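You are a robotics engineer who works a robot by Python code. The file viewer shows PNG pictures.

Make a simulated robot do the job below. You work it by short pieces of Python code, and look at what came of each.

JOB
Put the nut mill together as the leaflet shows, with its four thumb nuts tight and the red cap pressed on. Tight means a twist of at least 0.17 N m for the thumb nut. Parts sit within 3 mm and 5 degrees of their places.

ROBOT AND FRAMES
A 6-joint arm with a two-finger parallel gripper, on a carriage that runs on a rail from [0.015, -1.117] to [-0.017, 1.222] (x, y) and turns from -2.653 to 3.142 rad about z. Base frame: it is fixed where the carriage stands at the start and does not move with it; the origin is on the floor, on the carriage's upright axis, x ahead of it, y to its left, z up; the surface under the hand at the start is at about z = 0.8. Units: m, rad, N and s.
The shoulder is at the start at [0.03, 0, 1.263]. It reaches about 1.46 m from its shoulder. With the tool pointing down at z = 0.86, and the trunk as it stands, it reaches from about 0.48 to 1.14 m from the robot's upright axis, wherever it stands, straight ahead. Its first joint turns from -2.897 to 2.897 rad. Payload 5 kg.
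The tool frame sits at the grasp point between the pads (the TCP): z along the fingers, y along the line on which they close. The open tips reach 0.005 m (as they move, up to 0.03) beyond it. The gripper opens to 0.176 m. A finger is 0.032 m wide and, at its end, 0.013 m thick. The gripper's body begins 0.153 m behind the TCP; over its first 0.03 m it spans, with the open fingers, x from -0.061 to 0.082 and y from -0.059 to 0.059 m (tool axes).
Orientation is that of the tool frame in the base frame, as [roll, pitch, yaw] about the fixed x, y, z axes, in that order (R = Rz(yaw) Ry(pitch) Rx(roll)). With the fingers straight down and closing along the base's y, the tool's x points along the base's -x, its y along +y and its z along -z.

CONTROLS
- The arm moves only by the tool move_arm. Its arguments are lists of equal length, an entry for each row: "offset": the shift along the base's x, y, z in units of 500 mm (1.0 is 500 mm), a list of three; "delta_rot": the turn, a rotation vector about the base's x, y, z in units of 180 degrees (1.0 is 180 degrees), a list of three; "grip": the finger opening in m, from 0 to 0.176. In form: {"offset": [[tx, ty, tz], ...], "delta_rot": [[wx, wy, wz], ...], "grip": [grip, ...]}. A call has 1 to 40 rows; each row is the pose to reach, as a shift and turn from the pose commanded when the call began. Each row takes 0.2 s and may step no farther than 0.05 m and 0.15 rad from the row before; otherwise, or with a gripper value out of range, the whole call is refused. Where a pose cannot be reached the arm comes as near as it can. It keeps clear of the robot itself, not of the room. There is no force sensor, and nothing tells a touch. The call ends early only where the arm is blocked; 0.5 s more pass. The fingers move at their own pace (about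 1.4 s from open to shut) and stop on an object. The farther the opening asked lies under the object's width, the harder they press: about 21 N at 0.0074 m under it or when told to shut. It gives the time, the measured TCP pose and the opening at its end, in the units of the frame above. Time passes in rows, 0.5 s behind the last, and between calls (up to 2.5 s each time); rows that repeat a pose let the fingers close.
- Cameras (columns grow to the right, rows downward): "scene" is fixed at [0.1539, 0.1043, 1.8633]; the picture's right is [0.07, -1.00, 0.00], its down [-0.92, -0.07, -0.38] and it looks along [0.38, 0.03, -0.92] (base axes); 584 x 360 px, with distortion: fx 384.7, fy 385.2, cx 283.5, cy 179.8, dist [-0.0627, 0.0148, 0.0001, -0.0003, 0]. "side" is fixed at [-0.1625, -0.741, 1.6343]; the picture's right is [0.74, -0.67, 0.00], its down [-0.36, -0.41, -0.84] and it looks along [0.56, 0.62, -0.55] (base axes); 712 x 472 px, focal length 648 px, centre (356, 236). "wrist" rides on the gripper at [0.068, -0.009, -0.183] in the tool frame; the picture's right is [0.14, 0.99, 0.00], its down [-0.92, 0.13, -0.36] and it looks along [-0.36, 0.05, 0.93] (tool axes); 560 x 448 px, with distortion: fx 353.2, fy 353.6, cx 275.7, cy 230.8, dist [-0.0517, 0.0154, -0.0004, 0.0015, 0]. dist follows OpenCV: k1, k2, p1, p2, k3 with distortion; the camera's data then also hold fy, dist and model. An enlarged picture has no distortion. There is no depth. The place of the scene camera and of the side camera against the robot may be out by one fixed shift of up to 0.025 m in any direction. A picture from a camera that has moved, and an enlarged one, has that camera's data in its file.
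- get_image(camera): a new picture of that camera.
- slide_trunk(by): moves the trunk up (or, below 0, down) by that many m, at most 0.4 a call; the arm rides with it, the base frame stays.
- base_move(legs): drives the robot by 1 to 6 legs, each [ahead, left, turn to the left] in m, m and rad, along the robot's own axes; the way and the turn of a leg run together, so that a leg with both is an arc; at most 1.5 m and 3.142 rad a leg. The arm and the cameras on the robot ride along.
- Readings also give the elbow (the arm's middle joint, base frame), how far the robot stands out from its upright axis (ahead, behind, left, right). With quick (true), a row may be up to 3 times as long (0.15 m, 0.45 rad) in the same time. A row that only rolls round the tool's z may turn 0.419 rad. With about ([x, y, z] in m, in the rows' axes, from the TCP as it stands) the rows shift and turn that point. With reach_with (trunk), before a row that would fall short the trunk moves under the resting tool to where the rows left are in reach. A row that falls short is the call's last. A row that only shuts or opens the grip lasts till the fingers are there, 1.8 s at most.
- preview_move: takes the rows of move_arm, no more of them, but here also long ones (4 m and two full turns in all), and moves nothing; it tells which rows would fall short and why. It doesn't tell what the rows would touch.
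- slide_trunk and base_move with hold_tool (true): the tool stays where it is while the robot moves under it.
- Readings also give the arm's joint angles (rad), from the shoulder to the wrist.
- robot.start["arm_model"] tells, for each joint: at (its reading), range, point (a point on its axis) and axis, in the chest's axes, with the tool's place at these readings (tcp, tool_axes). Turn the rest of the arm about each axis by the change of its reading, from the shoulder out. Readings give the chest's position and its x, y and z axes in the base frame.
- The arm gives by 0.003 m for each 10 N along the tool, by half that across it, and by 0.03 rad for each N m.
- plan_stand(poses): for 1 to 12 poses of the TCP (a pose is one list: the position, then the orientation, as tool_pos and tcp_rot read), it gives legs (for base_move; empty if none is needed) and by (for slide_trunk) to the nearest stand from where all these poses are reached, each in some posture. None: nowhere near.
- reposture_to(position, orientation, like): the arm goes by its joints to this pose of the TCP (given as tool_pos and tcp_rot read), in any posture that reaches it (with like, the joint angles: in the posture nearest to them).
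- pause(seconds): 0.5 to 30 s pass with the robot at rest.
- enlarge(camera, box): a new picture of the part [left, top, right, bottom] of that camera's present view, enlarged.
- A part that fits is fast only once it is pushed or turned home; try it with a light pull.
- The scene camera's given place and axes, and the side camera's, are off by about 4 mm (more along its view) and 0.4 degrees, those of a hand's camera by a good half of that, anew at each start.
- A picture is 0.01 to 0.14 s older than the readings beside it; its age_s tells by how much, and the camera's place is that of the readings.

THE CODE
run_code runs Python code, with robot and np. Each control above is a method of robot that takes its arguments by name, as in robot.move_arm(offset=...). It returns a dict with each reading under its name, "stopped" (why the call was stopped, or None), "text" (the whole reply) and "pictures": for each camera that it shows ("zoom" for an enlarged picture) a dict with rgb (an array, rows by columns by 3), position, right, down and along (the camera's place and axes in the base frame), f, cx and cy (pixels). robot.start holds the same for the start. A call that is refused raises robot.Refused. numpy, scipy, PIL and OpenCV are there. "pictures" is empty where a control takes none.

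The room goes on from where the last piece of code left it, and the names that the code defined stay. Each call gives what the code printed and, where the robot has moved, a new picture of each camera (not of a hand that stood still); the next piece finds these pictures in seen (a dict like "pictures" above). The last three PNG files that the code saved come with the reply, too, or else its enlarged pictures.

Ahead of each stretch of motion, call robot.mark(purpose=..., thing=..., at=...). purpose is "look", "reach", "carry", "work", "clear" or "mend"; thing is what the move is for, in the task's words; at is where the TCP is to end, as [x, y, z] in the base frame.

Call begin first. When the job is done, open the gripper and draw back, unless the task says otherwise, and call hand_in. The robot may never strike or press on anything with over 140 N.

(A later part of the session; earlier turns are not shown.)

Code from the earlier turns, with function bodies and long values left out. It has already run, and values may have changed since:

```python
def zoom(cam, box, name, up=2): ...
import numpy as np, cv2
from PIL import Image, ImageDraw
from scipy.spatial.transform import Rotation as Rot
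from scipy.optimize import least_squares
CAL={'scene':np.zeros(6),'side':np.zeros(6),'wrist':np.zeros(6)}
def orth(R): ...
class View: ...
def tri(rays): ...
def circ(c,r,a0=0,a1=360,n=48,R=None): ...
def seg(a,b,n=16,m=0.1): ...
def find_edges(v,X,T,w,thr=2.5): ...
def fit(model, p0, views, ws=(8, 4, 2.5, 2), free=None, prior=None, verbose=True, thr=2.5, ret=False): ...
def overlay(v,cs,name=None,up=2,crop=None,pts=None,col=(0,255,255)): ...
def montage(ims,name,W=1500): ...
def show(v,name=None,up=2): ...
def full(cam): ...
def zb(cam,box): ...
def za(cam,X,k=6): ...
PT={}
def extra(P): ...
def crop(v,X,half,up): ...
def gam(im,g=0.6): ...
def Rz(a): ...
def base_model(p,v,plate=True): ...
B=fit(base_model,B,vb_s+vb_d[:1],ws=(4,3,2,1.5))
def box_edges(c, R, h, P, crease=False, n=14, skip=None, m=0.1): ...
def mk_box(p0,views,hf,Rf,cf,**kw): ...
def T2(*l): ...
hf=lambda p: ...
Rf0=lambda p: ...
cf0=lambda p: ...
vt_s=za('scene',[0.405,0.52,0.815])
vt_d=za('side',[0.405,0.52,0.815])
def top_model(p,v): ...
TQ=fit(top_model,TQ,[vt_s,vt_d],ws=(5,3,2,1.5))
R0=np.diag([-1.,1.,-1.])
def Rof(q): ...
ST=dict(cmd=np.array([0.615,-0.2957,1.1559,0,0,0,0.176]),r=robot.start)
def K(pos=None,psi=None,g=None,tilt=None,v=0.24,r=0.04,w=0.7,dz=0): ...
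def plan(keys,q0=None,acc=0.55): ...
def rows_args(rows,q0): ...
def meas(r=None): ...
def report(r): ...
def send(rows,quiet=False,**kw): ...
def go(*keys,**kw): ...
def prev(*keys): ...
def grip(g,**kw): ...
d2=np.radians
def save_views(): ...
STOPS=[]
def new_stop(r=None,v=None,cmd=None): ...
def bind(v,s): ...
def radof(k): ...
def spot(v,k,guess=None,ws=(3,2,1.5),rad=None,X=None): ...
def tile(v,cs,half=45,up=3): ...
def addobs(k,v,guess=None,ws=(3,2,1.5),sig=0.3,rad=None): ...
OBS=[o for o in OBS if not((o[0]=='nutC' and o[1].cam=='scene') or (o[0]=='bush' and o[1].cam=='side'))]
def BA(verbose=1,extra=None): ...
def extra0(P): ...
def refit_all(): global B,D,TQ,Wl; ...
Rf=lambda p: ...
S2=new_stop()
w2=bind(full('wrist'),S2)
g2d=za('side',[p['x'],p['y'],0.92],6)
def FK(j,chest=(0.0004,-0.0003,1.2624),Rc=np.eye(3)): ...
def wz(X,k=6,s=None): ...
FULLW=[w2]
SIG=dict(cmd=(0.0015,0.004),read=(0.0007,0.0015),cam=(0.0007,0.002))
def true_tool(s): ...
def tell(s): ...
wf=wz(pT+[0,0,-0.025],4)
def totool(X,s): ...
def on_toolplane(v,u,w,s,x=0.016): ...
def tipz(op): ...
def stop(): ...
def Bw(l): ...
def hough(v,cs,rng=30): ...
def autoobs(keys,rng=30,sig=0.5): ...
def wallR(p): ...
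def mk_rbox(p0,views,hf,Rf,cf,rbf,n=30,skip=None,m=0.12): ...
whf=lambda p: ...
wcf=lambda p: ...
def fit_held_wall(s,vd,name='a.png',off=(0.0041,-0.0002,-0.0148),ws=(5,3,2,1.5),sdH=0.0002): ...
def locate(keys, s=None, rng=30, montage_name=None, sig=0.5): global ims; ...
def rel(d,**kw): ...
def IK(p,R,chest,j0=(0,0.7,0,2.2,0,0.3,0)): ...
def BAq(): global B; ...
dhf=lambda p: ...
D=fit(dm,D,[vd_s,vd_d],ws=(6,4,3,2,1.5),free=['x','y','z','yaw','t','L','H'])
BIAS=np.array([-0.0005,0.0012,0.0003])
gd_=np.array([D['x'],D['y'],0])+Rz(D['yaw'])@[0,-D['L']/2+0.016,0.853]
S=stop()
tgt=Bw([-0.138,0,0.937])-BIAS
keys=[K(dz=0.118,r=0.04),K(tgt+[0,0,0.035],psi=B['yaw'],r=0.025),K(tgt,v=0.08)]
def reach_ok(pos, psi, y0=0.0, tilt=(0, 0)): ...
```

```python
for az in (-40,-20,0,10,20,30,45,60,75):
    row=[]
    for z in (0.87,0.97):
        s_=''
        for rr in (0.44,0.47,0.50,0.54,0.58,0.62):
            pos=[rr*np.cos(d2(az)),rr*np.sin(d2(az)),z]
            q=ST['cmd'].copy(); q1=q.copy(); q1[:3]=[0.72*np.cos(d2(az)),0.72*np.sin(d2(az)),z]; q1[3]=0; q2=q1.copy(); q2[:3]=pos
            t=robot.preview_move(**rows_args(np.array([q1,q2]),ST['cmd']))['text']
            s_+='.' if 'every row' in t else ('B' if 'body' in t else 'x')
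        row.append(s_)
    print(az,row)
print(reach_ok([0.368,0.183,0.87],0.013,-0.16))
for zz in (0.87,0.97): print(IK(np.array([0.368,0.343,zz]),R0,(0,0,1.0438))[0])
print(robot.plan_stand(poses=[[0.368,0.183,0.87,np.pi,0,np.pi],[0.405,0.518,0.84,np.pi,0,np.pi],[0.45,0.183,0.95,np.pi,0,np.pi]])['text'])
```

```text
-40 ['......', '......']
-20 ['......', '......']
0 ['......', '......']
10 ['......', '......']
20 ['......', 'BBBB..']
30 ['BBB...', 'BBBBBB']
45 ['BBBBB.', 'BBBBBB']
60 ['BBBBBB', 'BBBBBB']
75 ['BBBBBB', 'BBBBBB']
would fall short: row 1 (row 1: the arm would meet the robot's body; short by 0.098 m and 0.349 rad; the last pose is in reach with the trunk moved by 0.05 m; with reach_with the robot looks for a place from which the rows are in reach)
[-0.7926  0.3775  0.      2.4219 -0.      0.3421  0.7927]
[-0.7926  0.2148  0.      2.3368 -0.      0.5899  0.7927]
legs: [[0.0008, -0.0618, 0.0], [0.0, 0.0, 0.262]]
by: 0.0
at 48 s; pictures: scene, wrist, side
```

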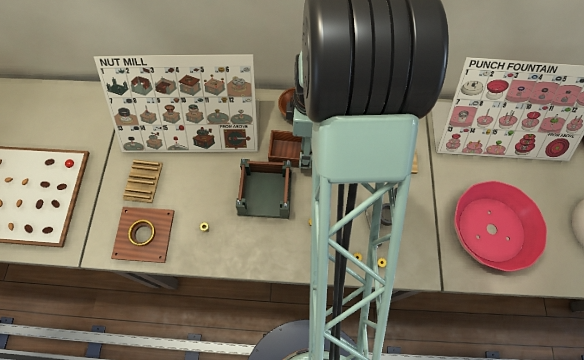

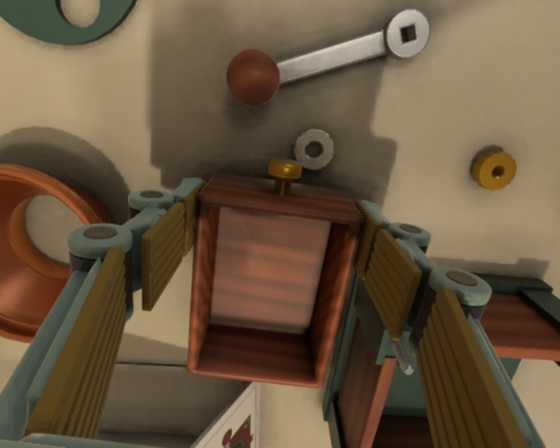

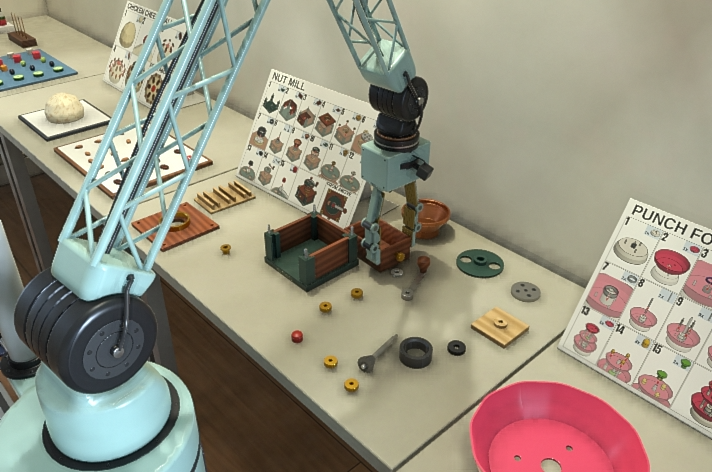

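```python
robot.mark(purpose='carry',thing='drawer',at=Bw([-0.088,0,0.87]).tolist())
go(K(dz=0.115,v=0.2))
r=robot.base_move(legs=[[-0.0089,0.76,0.0]],hold_tool=True); ST['r']=r; report(r); print(r['text'])
```

```text
t=49.2 pos [0.6931 0.0754 0.9686] err mm [0.2 1.2 0.9] rot err mrad [ 0.   0.6 -1.8] open 0.0906 j [-0.112, 0.433, 0.0, 1.958, 0.0, 0.752, -1.44] 
t=65.0 pos [0.691  0.0682 0.9678] err mm [-1.9 -6.   0.1] rot err mrad [ 2.   0.6 -1.8] open 0.0906 j [0.794, 0.834, 0.0, 1.145, 0.0, 1.164, -2.346] 
time: 65.0
tool_pos: [0.691, 0.0682, 0.9678]
tcp_rot: [3.141, 0.002, -1.59]
opening: 0.0906
joint angles: [0.794, 0.834, 0.0, 1.145, 0.0, 1.164, -2.346]
elbow: [0.379, 0.3895, 1.4484]
trunk travel left (down, up): [-0.011, 0.339]
robot x, y, heading: [-0.0105, 0.7499, -0.0]
stands out: [0.779, 0.247, 0.7, 2.104]
chest position: [-0.0103, 0.7544, 1.0445]
chest axes: [[1.0, -0.0006, -0.0001], [0.0006, 1.0, 0.0], [0.0001, 0.0, 1.0]]
at 65 s; pictures: scene, wrist, side
```

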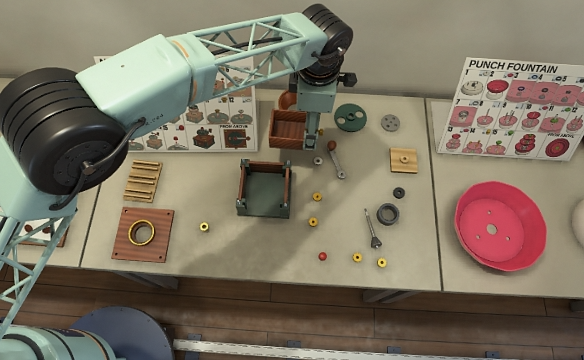

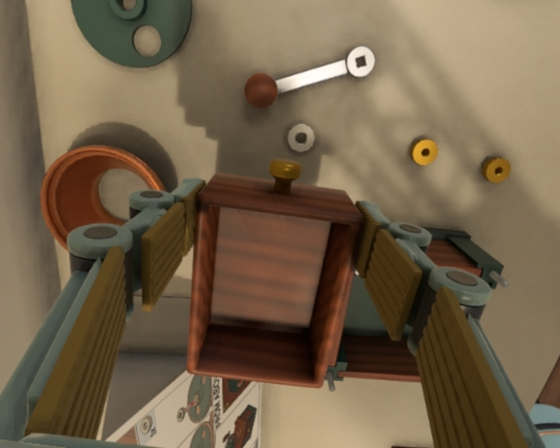

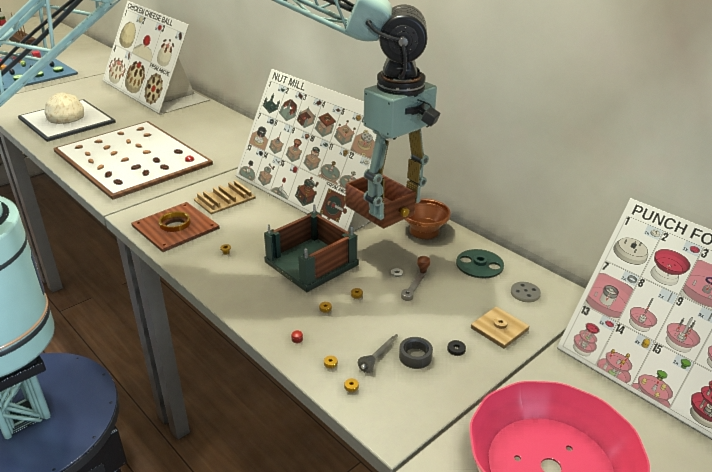

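```python
S=stop(); S['loaded']=True; locate(['nutA','nutB','washer','studFR','lid'],rng=45,montage_name='a.png')
print('reading',meas()[0],'cam',S['cP']-S['P0'])
```

```text
locate [('nutA', np.float64(0.0)), ('nutB', np.float64(0.2)), ('washer', np.float64(0.1)), ('studFR', np.float64(0.2))] []
stop 15 true TCP [0.691  0.0695 0.9684] minus cmd [-1.89 -4.69  0.69] rot [ 1.5  1.3 -3.6]
reading [0.691  0.0682 0.9678] cam [-0.0031 -0.005   0.0007]
at 65 s; pictures: a.png
```

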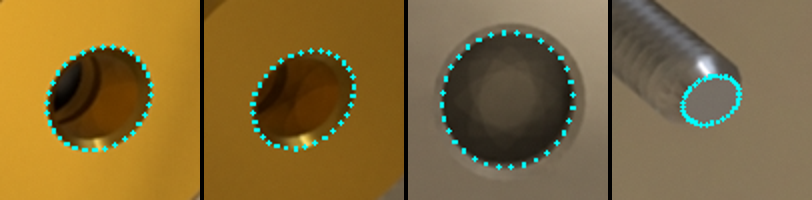

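```python
ST['cmd'][:3]+=[-0.0013,-0.0056,0]; ST['cmd'][3]-=0.0014
STOPS[-1]['loaded']=True
ZP=B['zt']-0.0612
tgt=Bw([-0.188,0,ZP+0.0497+0.003])-BIAS
keys=[K([tgt[0]-0.006,tgt[1],0.968],psi=B['yaw'],r=0.025),K(tgt,v=0.12)]
prev(*keys)
go(*keys)
S=stop(); S['loaded']=True; locate(['studFR','studFL','studBR','studBL','nutB','bush'],rng=40)
vs=za('scene',Bw([-0.12,0,0.86]),5); vd=za('side',Bw([-0.12,0,0.86]),6)
pT,RT=true_tool(S); c=pT+RT@[-0.0462,0,-0.0048]
Dh=dict(D,x=c[0],y=c[1],z=c[2],yaw=B['yaw']-np.pi/2,tilt=0.,pitch=0.)
dR=lambda p:Rz(p['yaw'])@Rot.from_euler('xy',[p['tilt'],p['pitch']]).as_matrix(); dC=lambda p:np.array([p['x'],p['y'],p['z']])-dR(p)[:,2]*p['H']/2
wv=wz(c,2.2)
dm=mk_rbox(Dh,[vs,vd,wv],dhf,dR,dC,lambda p:p['rb'],n=40)
montage([overlay(v,dm(Dh,v),up=1) for v in (vs,vd,wv)],'a.png',1400)
```

```text
16 rows
every row is in reach
t=68.5 pos [0.3696 0.182  0.8725] err mm [ 0.6  0.2 -0.1] rot err mrad [ 3.6  3.  -1.6] open 0.0906 j [1.021, 0.55, 0.0, 2.014, 0.0, 0.583, -1.033] 
locate [('studFR', np.float64(0.0))] ['nutB:wr r=3.96 q=9.00 X', 'bush:wr r=6.04 q=9.00 X']
stop 16 true TCP [0.3688 0.1822 0.8726] minus cmd [-0.19  0.35  0.04] rot [ 4.   3.4 -1. ]
at 69 s; pictures: scene, wrist, side, a.png
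```

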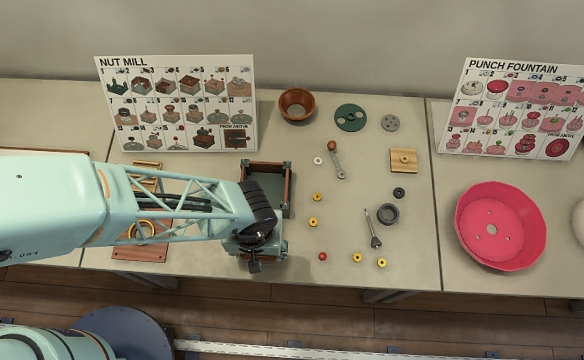

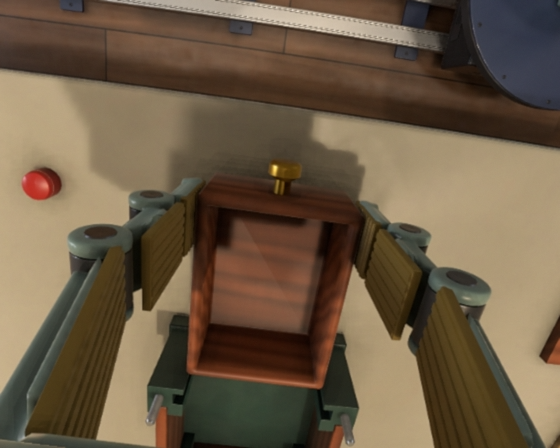

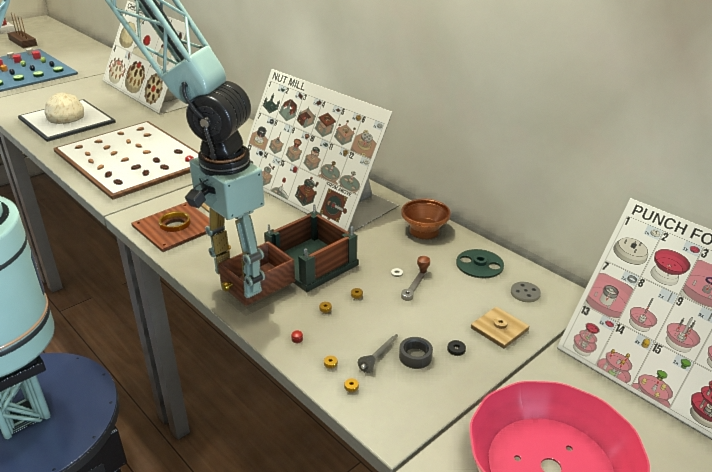

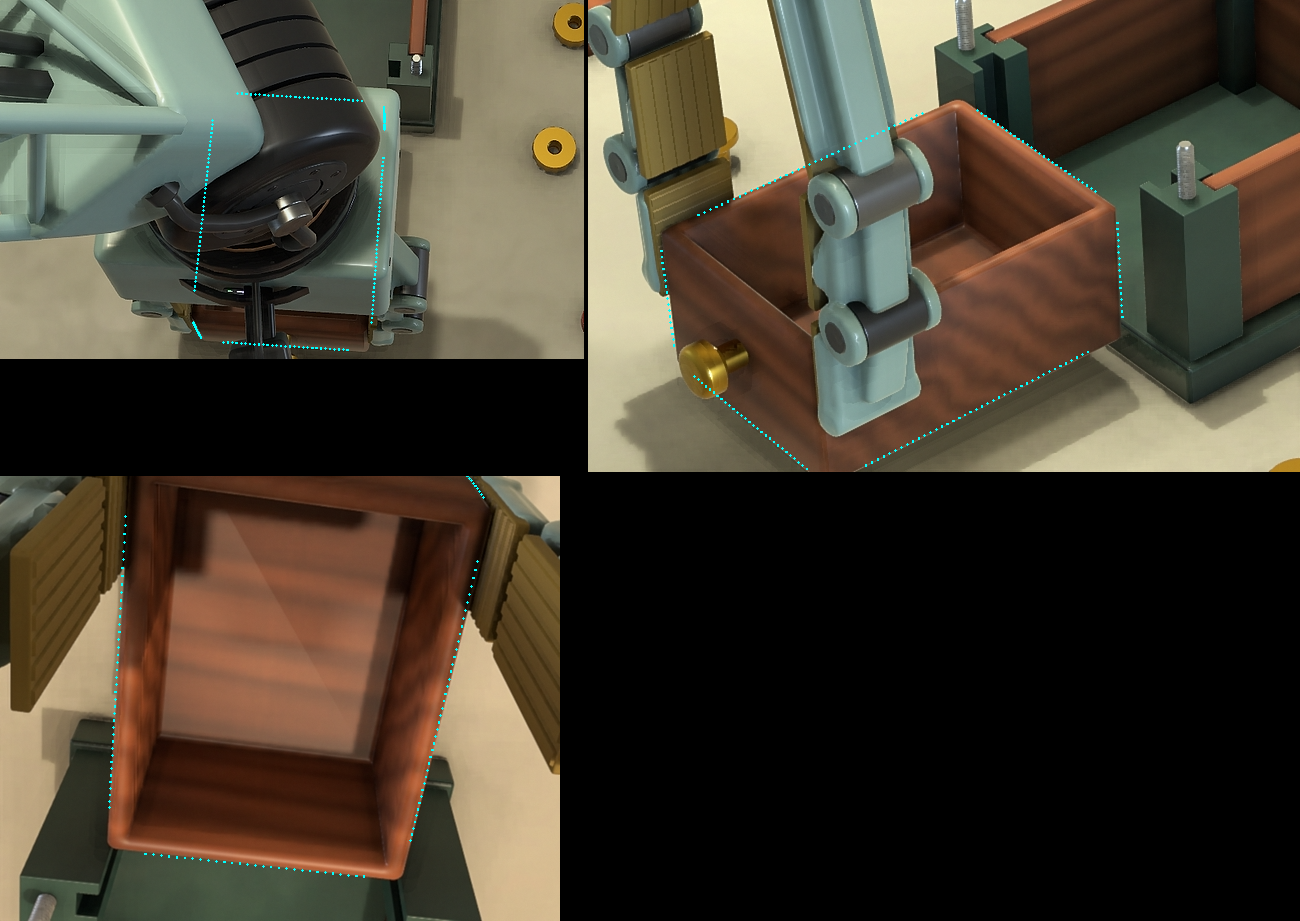

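```python
print(FULLW[0].proj(PT['studFL']))
def locate_base(s,posts,k=4):
    # camera pose from the post-top outlines and stud tops
    vs=[]; cur={}
    allc=base_model(B,None); idx={(1,1):0,(1,-1):1,(-1,1):2,(-1,-1):3}
    for pq in posts:
        v=wz(Bw([pq[0]*0.06,pq[1]*0.06,0.888]),k,s); vs.append(v); cur[id(v)]=allc[13*idx[pq]:13*idx[pq]+13]
    for w in (5,3,2):
        obs=[]
        for v in vs:
            X=np.concatenate([c[0] for c in cur[id(v)]]); T=np.concatenate([c[1] for c in cur[id(v)]]); obs.append((v,X)+find_edges(v,X,T,w,1.5))
        d0=s['dP'].copy(); s['dP'][:]=0; sg=lambda k: np.repeat(SIG[k],3)
        f=lambda d: np.concatenate([((v.proj(X,CAL['wrist']+d)-e)*n).sum(1)[ok]/1.0 for v,X,e,n,ok in obs]+[(d-s['n_read'])/sg('read'),(d-s['n_cam'])/sg('cam')])
        r=least_squares(f,d0,x_scale=1e-3,loss='cauchy',f_scale=1); s['dP'][:]=r.x
    print('med',np.median(abs(r.fun)),len(r.fun)); tell(s)
    return [overlay(v,cur[id(v)],up=2,crop=30) for v in vs]
im_=locate_base(S,[(-1,1),(-1,-1)])
Dh=fit(dm,Dh,[vd,wv],ws=(4,3,2,1.5),free=['x','y','z','yaw','tilt','pitch'],prior={'tilt':(0,0.01),'pitch':(0,0.01)})
def drawer_report(p):
    R=dR(p); c=dC(p)
    for sy in (1,-1):
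        for sx in (1,-1): print('back' if sy>0 else 'front',np.round(Rz(B['yaw']).T@(c+R@[sx*p['t']/2,sy*p['L']/2,-p['H']/2]-Bw([0,0,ZP]))*1000,1))
drawer_report(Dh)
montage(im_+[overlay(v,dm(Dh,v),up=1) for v in (vd,wv)],'a.png',1400)
```

```text
[350.3389 444.044 ]
med 0.30018530701851076 118
stop 16 true TCP [0.369  0.1821 0.8724] minus cmd [-0.    0.25 -0.17] rot [ 3.4  3.2 -0.7]
{'x': 0.41473, 'y': 0.18289, 'z': 0.8772, 'yaw': -1.56498, 'tilt': -0.0028, 'pitch': -0.00028} med|r| 0.19 n=269
back [-80.4 -46.6   2.2]
back [-79.7  44.2   2.2]
front [-204.1  -45.7    2.6]
front [-203.4   45.1    2.5]
at 69 s; pictures: a.png
```

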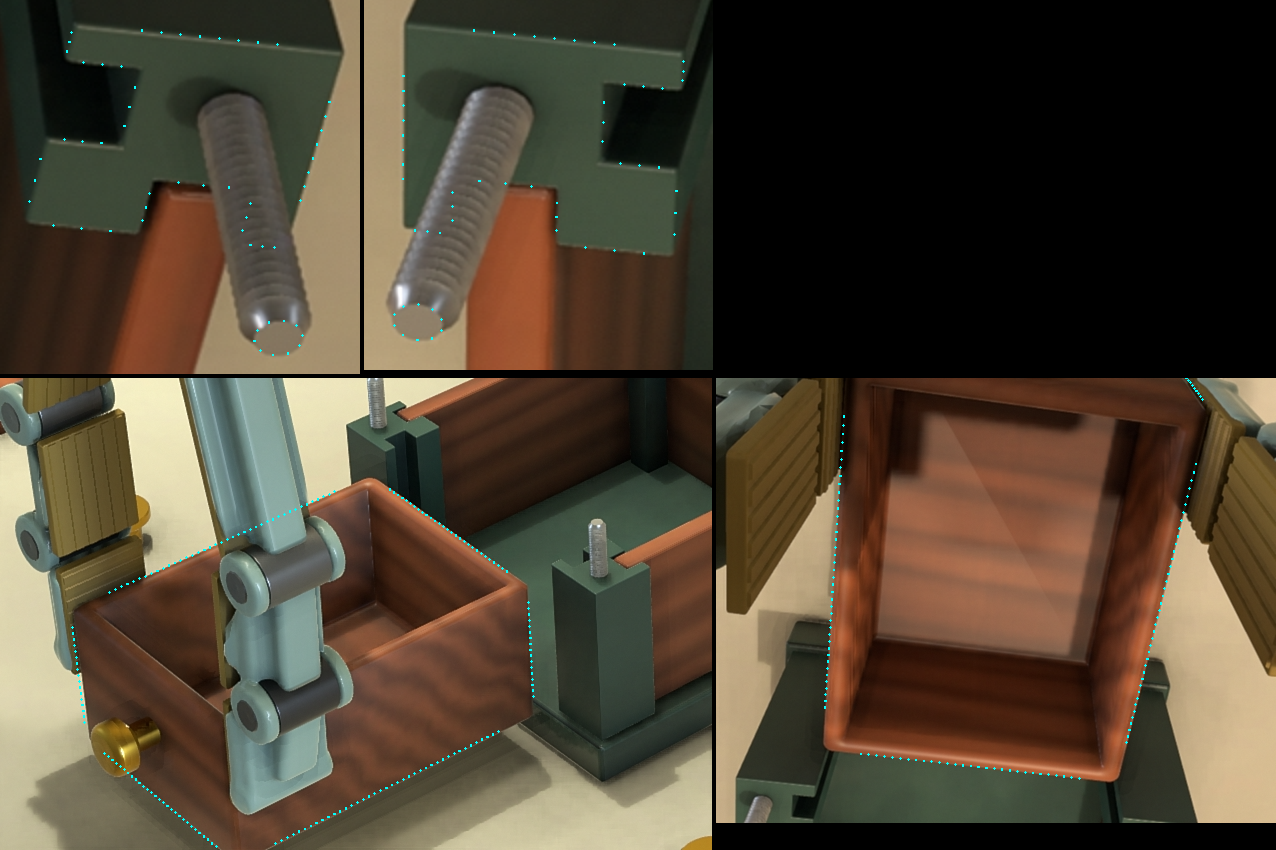

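```python
RB=Rz(B['yaw'])
robot.mark(purpose='work',thing='drawer (slide it in)',at=Bw([-0.091,0,0.871]).tolist())
go(rel(RB@[0.005,0.0006,0],psi=ST['cmd'][3]+0.0065,v=0.03,r=0.003),rel(RB@[0.03,0.0006,-0.0003],v=0.04,r=0.01),rel(RB@[0.096,0.0006,-0.0018],v=0.07))
S=stop(); S['loaded']=True; locate(['studFR','studFL','studBR','studBL'],rng=30)
vd=za('side',Bw([-0.05,0,0.86]),6); show(vd,'a.png',up=1)
```

```text
t=71.0 pos [0.4648 0.1835 0.8714] err mm [-0.2 -0.2  0.6] rot err mrad [ 2.7 -3.9  1. ] open 0.0906 j [0.909, 0.604, 0.0, 1.892, 0.005, 0.648, -0.935] 
locate [] ['studFR:wr r=2.14 q=9.00 X', 'studFL:wr r=2.05 q=9.00 X']
stop 17 true TCP [0.4647 0.1839 0.8717] minus cmd [-0.24  0.21  0.97] rot [ 3.3 -2.9  0.7]
at 71 s; pictures: scene, wrist, side, a.png
```

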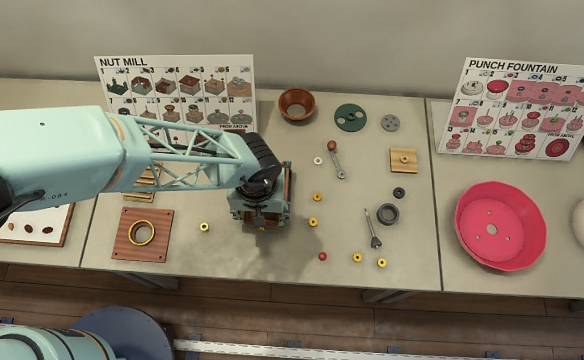

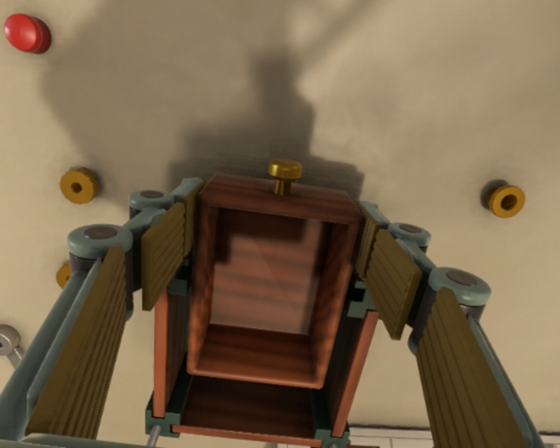

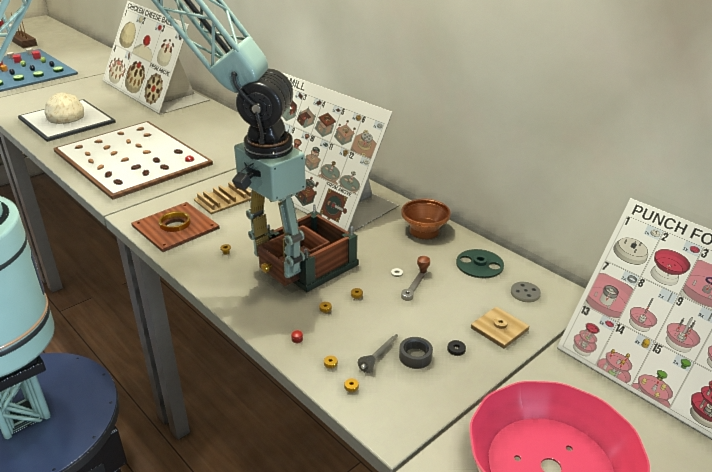

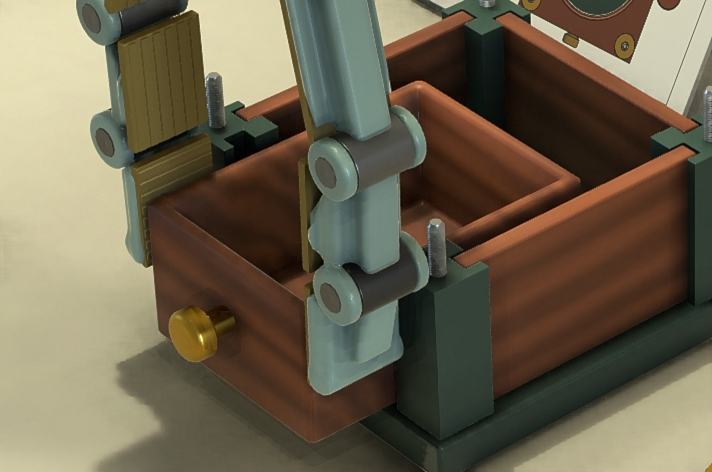

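```python
grip(0.100)
robot.mark(purpose='work',thing='drawer (push it home)',at=Bw([-0.082,0,0.866]).tolist())
go(rel(RB@[-0.038,0,-0.004],v=0.12))
grip(0.027)
go(rel(RB@[0.035,0,0],v=0.05,r=0.005),rel(RB@[0.0465,0,0],v=0.02))
vd=za('side',Bw([-0.03,0,0.86]),6); show(vd,'a.png',up=2)
S=stop()
```

```text
t=71.9 pos [0.4644 0.1837 0.8716] err mm [-0.6  0.   0.8] rot err mrad [ 2.7 -5.9  1. ] open 0.0991 j [0.909, 0.604, 0.0, 1.894, 0.009, 0.646, -0.939] 
t=72.9 pos [0.4264 0.1832 0.868 ] err mm [-0.6  0.   1.2] rot err mrad [ 2.8 -9.9  1. ] open 0.1002 j [0.955, 0.583, 0.0, 1.951, 0.017, 0.604, -0.991] 
t=73.8 pos [0.4269 0.1833 0.8682] err mm [-0.1  0.1  1.4] rot err mrad [ 5.6 -1.9  1. ] open 0.0272 j [0.951, 0.585, 0.0, 1.948, 0.005, 0.611, -0.977] 
t=75.4 pos [0.4739 0.1855 0.8676] err mm [0.4 1.7 0.8] rot err mrad [5.6 0.1 0.9] open 0.0272 j [0.899, 0.614, 0.0, 1.883, 0.003, 0.648, -0.923]
at 75 s; pictures: scene, wrist, side, a.png
```

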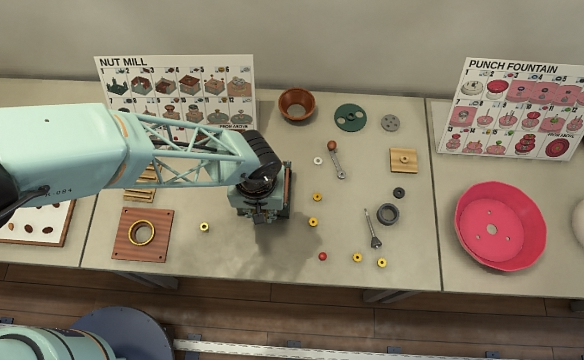

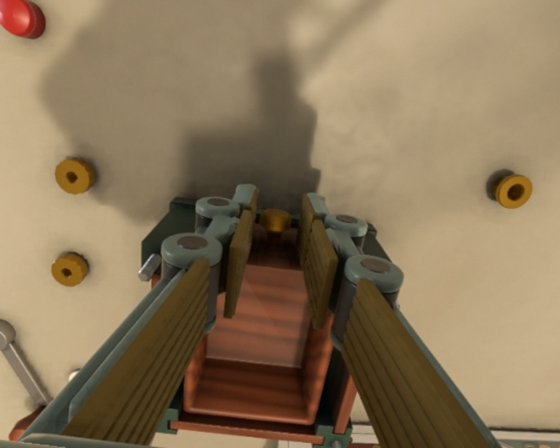

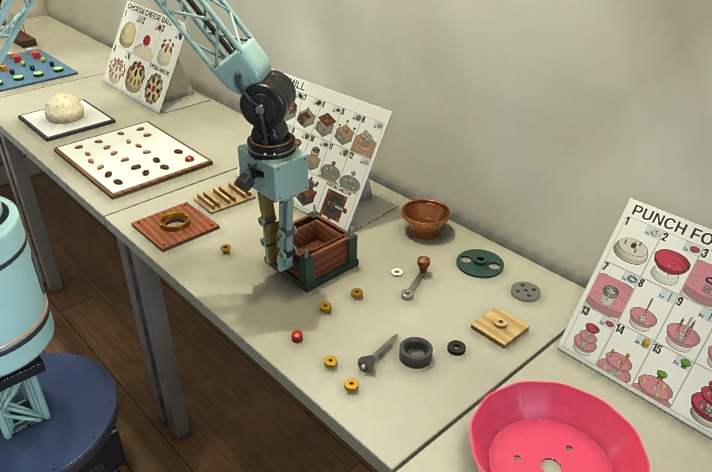

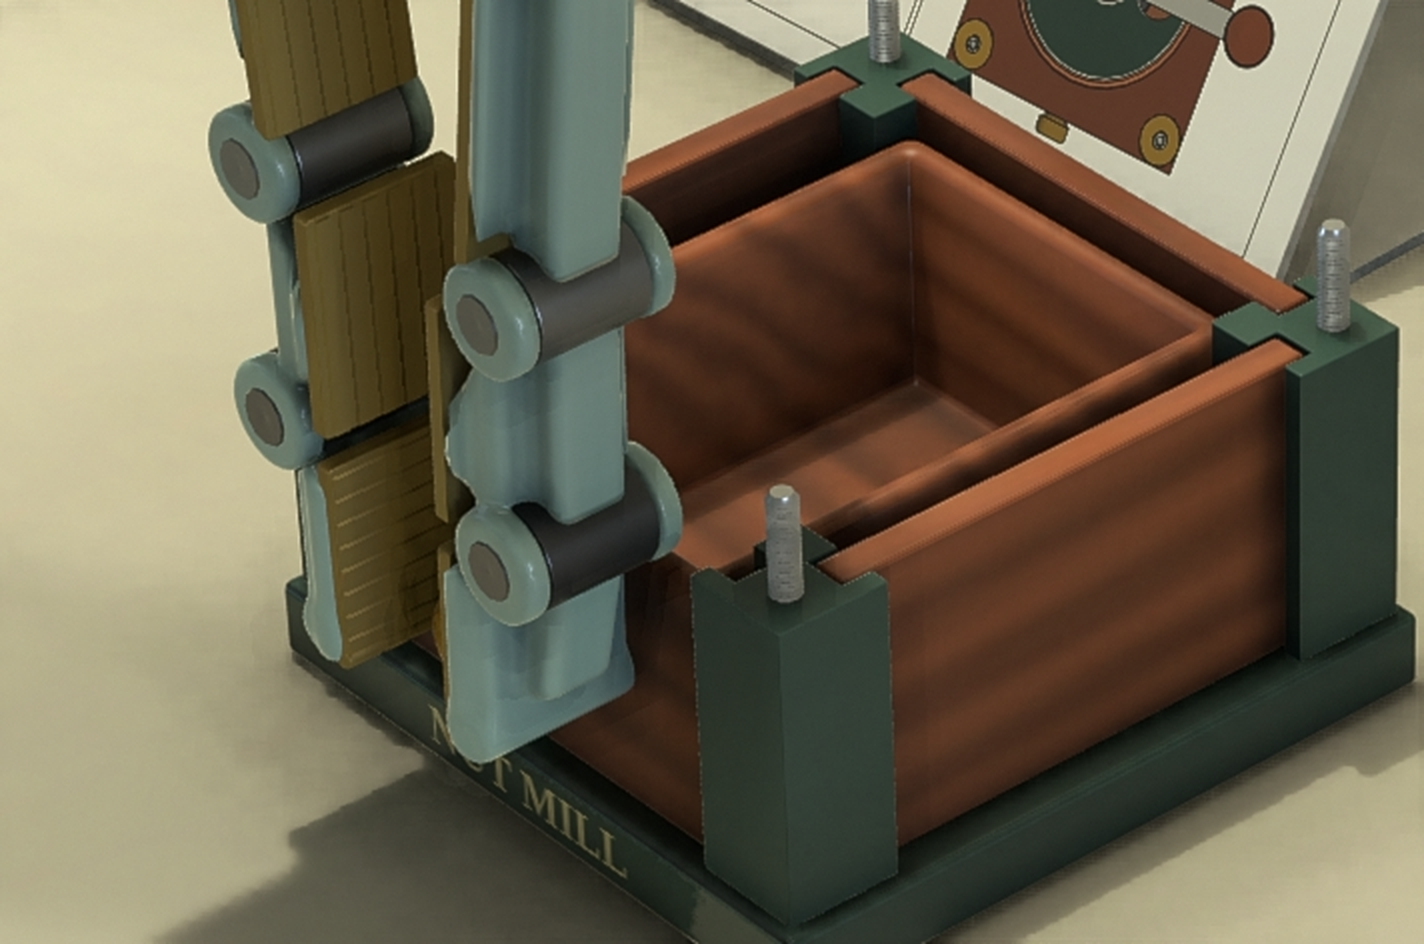

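```python
c=Bw([-0.0045,0,ZP+D['H']]); Dh=dict(D,x=c[0],y=c[1],z=c[2],yaw=B['yaw']-np.pi/2,tilt=0.,pitch=0.)
wv=wz(Bw([0.056,0,0.875]),3)
def dm2(p,v):
    R=dR(p); c=np.array([p['x'],p['y'],p['z']-0.0004]); a=p['t']/2-0.0004; b=p['L']/2-0.0004
    return [seg(c+R@[-a,b,0],c+R@[a,b,0],30),seg(c+R@[-a,b,0],c+R@[-a,0,0],20)]
Dh=fit(dm2,Dh,[vd],ws=(5,3,2),free=['x','y','yaw']); drawer_report(Dh)
for k in ('studFR','studBR'):
    uv,rr,q,cs=spot(vd,k); print(k,uv-vd.proj(PT[k]),q)
montage([overlay(vd,dm2(Dh,vd),up=2,crop=40),show(wv,up=1)],'a.png')
```

```text
{'x': 0.5505, 'y': 0.18596, 'yaw': -1.55048} med|r| 0.03 n=50
back [ 56.2 -44.4   0. ]
back [55.6 46.4  0. ]
front [-67.5 -45.3   0. ]
front [-68.1  45.5   0. ]
studFR [ 0.1036 -0.4052] 0.12041605589724058
studBR [-0.1233 -0.0175] 0.11518430585642396
at 75 s; pictures: a.png
```

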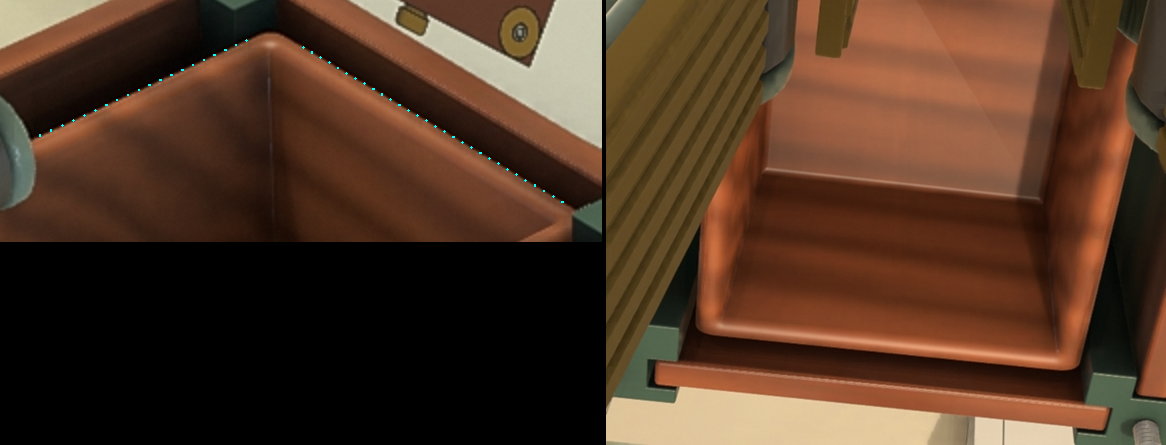

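```python
go(rel(RB@[0.0014,0,0],v=0.01))
vd=za('side',Bw([-0.03,0,0.86]),6)
Dh=fit(dm2,Dh,[vd],ws=(5,3,2),free=['x','y','yaw']); drawer_report(Dh)
for nm,a,b in (('tip far',(803,541),(398,237)),('tip near',(672,588),(777,292))):
    X,e=T2((g2d,*a),(wf,*b)); print(nm,totool(X,S2)*1000,np.round(e,4))
for nm,a,b in (('pinD near',(565,413),(696,438)),('pinD far',(857,324),(432,403))):
    X,e=T2((g2d,*a),(w2,*b)); print(nm,totool(X,S2)*1000,e)
hc=np.mean([PT[k] for k in ('h1','h2','h3','h4')],0); TQ.update(x=hc[0],y=hc[1],z=hc[2],zc=hc[2]+0.014)
TQ=fit(top_model,TQ,[vt_s,vt_d],ws=(3,2,1.5))
print(PT['washer'],PT['nutA'],PT['sieve'])
Image.new('RGB',(8,8)).save('a.png')
```

```text
t=75.8 pos [0.4743 0.1835 0.8675] err mm [-0.6 -0.3  0.7] rot err mrad [ 5.6 -1.9  1. ] open 0.0272 j [0.897, 0.614, 0.0, 1.881, 0.005, 0.648, -0.923] 
{'x': 0.55138, 'y': 0.18594, 'yaw': -1.55088} med|r| 0.04 n=50
back [ 57.1 -44.5   0. ]
back [56.5 46.3  0. ]
front [-66.6 -45.3   0. ]
front [-67.2  45.5   0. ]
tip far [ 16.7149 -14.0415  22.2059] [0.0001 0.0001]
tip near [15.9578 15.2461 23.6715] [0.0003 0.0003]
pinD near [ 17.6     32.9482 -21.1934] [0.0005260194713542027, 0.0005260194713543302]
pinD far [ 17.7846 -31.7816 -21.2687] [0.000442539570889338, 0.00044253957088943245]
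{'x': 0.4066, 'y': 0.51589, 'z': 0.81377, 'yaw': 0.01215, 's': 0.06248, 'rh': 0.00361, 'zc': 0.82779, 'ro': 0.03528, 'ri': 0.03216, 'rb': 0.02381} med|r| 0.15 n=455
[0.6717 0.036  0.8079] [0.5535 0.0341 0.8167] [ 0.8222 -0.1884  0.8115]
at 76 s; pictures: scene, wrist, side, a.png
```

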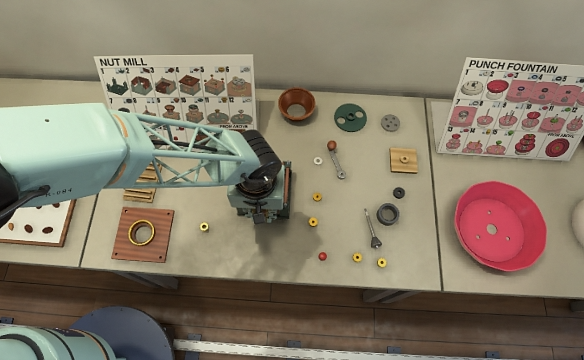

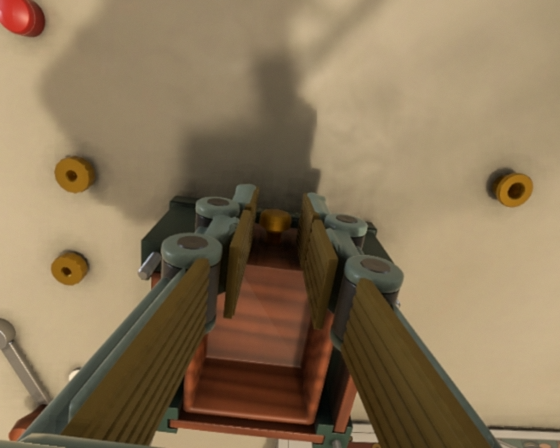

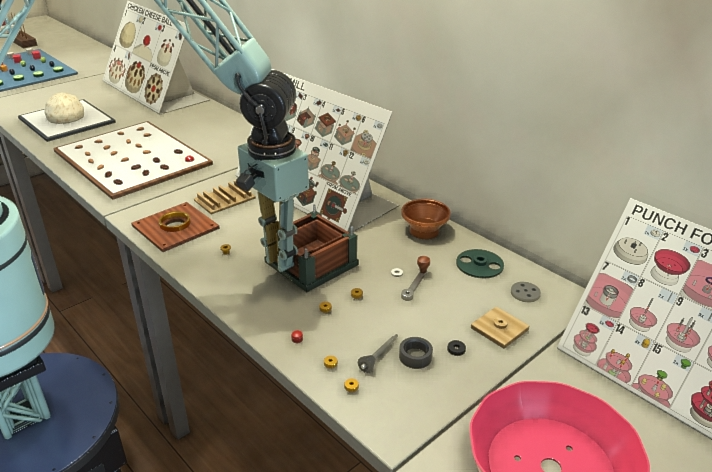

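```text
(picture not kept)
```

```python
def tipz(op): return (-158.5+np.sqrt(88.6**2-(op*500+19.3-46.6)**2)+93.7)/1000
BIAS=np.array([-0.0002,0.0002,0.0006])
gp=np.array([TQ['x'],TQ['y'],0.8395])
robot.mark(purpose='clear',thing='drawer',at=[0.44,0.185,0.90])
robot.mark(purpose='reach',thing='top plate',at=gp.tolist())
keys=[rel([-0.04,0,0.03],r=0.03),K(gp+[0.005,0,0.065],psi=TQ['yaw'],g=0.09,r=0.035),K(gp-BIAS,v=0.08)]
prev(*keys); go(*keys)
S=stop(); locate(['h3','h4','h1','h2','bush'])
print(np.round(totool(np.array([TQ['x'],TQ['y'],TQ['z']]),S)*1000,1))
montage([show(za('side',gp),up=1),show(za('scene',[0.556,0.186,0.86],4),up=1)],'a.png')
```

```text
12 rows
every row is in reach
t=78.7 pos [0.4075 0.5155 0.8403] err mm [ 0.7 -0.2  1.4] rot err mrad [ 3.6 -2.   0.4] open 0.0896 j [0.552, 0.415, 0.0, 2.494, 0.012, 0.234, -0.576] 
locate [('h3', np.float64(0.4)), ('h4', np.float64(0.6)), ('h1', np.float64(0.5)), ('h2', np.float64(1.7)), ('bush', np.float64(0.5))] []
stop 19 true TCP [0.407  0.516  0.8401] minus cmd [0.25 0.31 1.21] rot [ 6.6 -0.2 -2.1]
[ 0.5 -0.3 26.3]
at 79 s; pictures: scene, wrist, side, a.png
```

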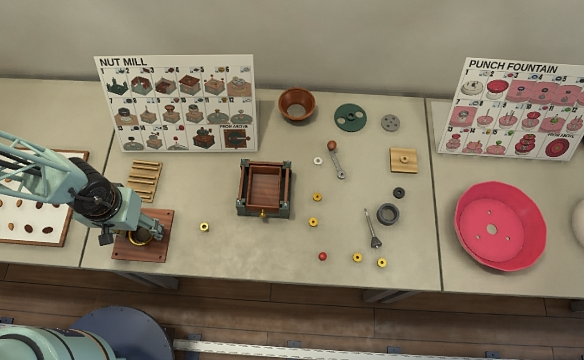

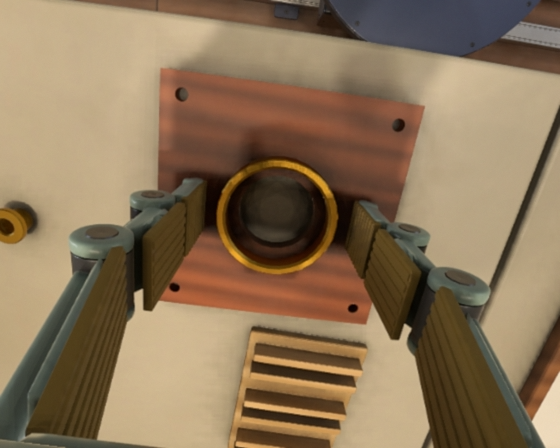

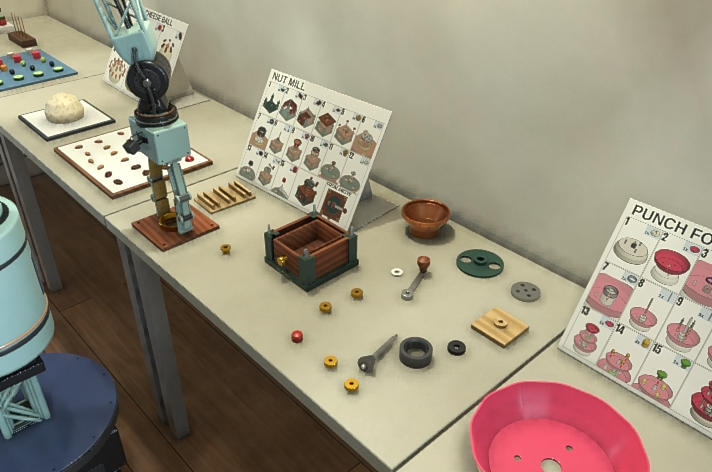

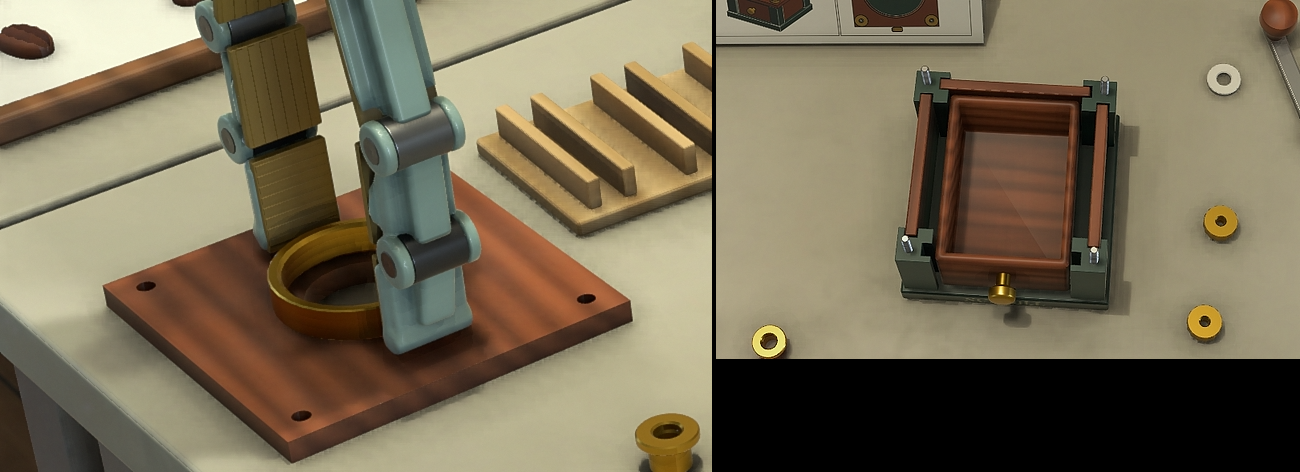

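```python
OBS=[o for o in OBS if not(getattr(o[1],'stop',None) is S and o[0]=='h2')]
grip(0.06)
tgt=Bw([0,0,0.9425])-BIAS
robot.mark(purpose='carry',thing='top plate',at=Bw([0,0,0.9175]).tolist())
keys=[K(dz=0.10,r=0.05),K(tgt+[0,0,0.022],psi=B['yaw'],r=0.018),K(tgt,v=0.06)]
go(*keys)
S=stop(); S['loaded']=True; locate(['nutA','nutB','bush','washer'])
vd=za('side',Bw([0,0,0.905]),6); vs=za('scene',Bw([0,0,0.905]),5)
montage([show(vd,up=2),show(vs,up=1)],'a.png')
```

```text
t=79.4 pos [0.4073 0.5155 0.8405] err mm [ 0.5 -0.2  1.6] rot err mrad [ 2.6 -2.   0.4] open 0.072 j [0.552, 0.414, 0.0, 2.494, 0.01, 0.232, -0.574] 
t=82.3 pos [0.5599 0.1846 0.9436] err mm [ 3.2 -0.7  1.7] rot err mrad [ 2.6 -2.  -0.6] open 0.072 j [0.813, 0.599, 0.0, 1.702, 0.003, 0.841, -0.827] 
locate [('nutA', np.float64(0.1)), ('nutB', np.float64(0.2)), ('bush', np.float64(0.1))] ['washer:wr r=4.93 q=9.00 X']
stop 20 true TCP [0.5579 0.1843 0.9422] minus cmd [ 1.24 -0.95  0.33] rot [ 2.2 -1.6 -3. ]
at 82 s; pictures: scene, wrist, side, a.png
```

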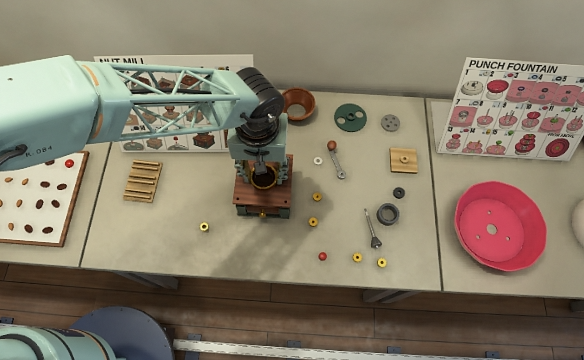

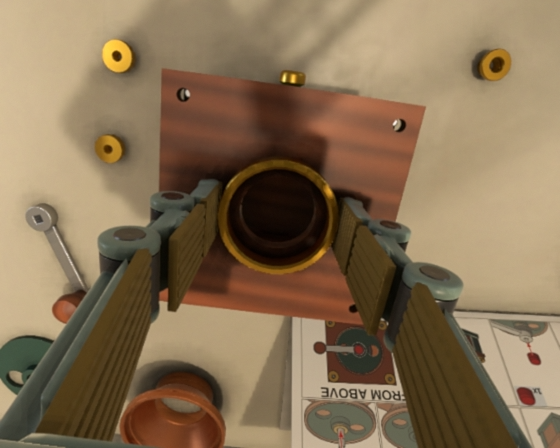

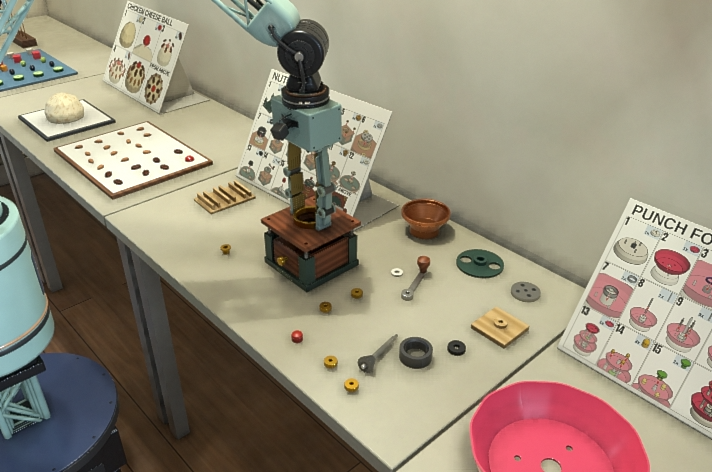

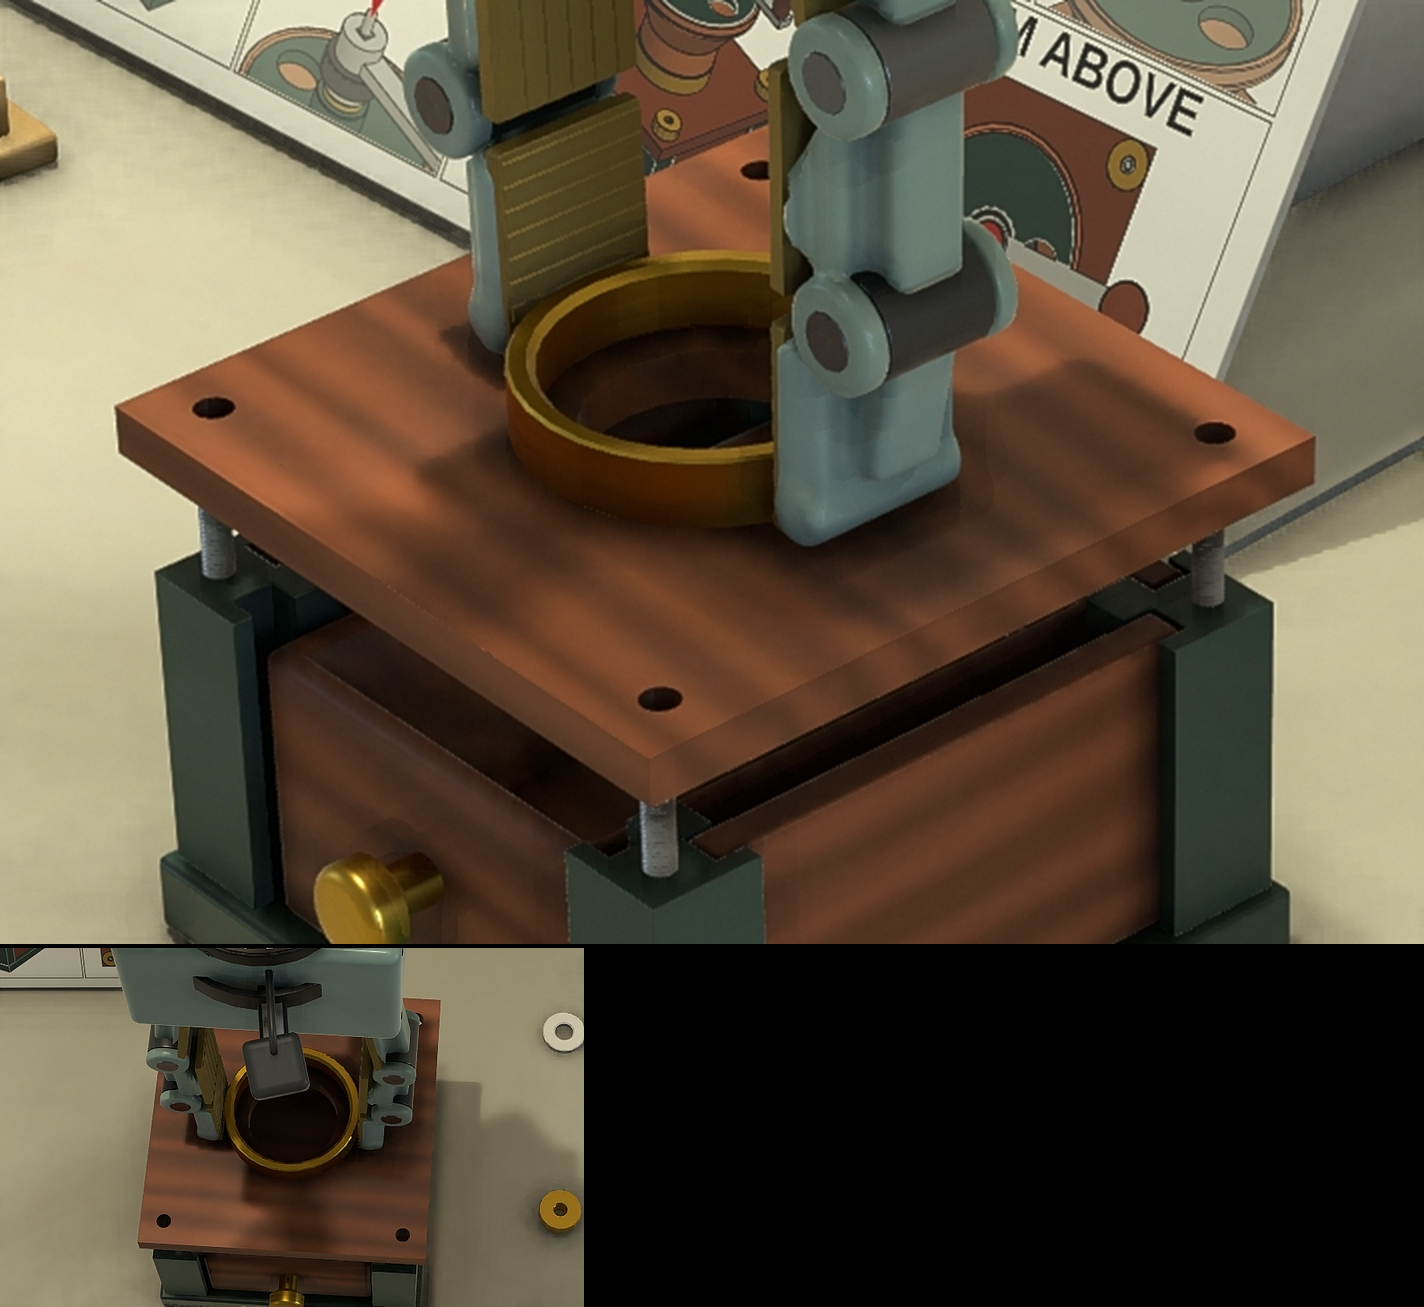

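```python
def plate_fit(guess=None):
    vd=za('side',Bw([0,0,0.905]),6); vs=za('scene',Bw([-0.03,0,0.905]),6)
    p=guess or dict(x=0.5575,y=0.1843,z=0.9159,yaw=B['yaw']-0.002,tx=0.,ty=0.)
    def pR(p): return Rot.from_rotvec([p['tx'],p['ty'],0]).as_matrix()@Rz(p['yaw'])
    def mod(p,v):
        R=pR(p); c=np.array([p['x'],p['y'],p['z']]); s_=TQ['s']
        hs=[(-1,1),(-1,-1)]+([(1,-1)] if v is vd else [])
        out=[circ(c+R@[a*s_,b*s_,0],0.0035 if v is vd else 0.0037,n=24,R=R) for a,b in hs]
        if v is vd: out.append(circ(c+R@[s_,s_,0],0.0035,60,220,n=12,R=R))
        return out
    o=[hough(v,mod(p,v),8) for v in (vs,vd)]; print(o)
    X,_=tri([v.ray(*(v.proj([p['x'],p['y'],p['z']])+oo)) for v,oo in zip((vs,vd),o)]); p.update(x=X[0],y=X[1],z=X[2])
    p=fit(mod,p,[vs,vd],ws=(3,2,1.5),prior={'tx':(0,0.005),'ty':(0,0.005)})
    R=pR(p); c=np.array([p['x'],p['y'],p['z']])
    for a in (-1,1):
        for b in (1,-1): print((a,b),np.round((RB.T@(c+R@[a*TQ['s'],b*TQ['s'],-0.010]-Bw([a*B['s'],b*B['s'],B['zs']])))*1000,2))
    return p,[overlay(v,mod(p,v),up=1) for v in (vs,vd)]
pp,im_=plate_fit()
pT,RT=true_tool(S)
montage(im_+[show(wz(Bw([-B['s'],b*B['s'],0.91])),up=1) for b in (-1,1)],'a.png',1400)
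```

```text
[array([-1.,  0.]), array([-1., -1.])]
{'x': 0.55764, 'y': 0.18502, 'z': 0.91594, 'yaw': 0.0129, 'tx': -0.00066, 'ty': -0.00252} med|r| 0.08 n=134
(-1, 1) [ 1.22 -0.5   3.25]
(-1, -1) [ 1.19 -0.48  3.34]
(1, 1) [ 1.21 -0.53  3.57]
(1, -1) [ 1.17 -0.51  3.65]
at 82 s; pictures: a.png
```

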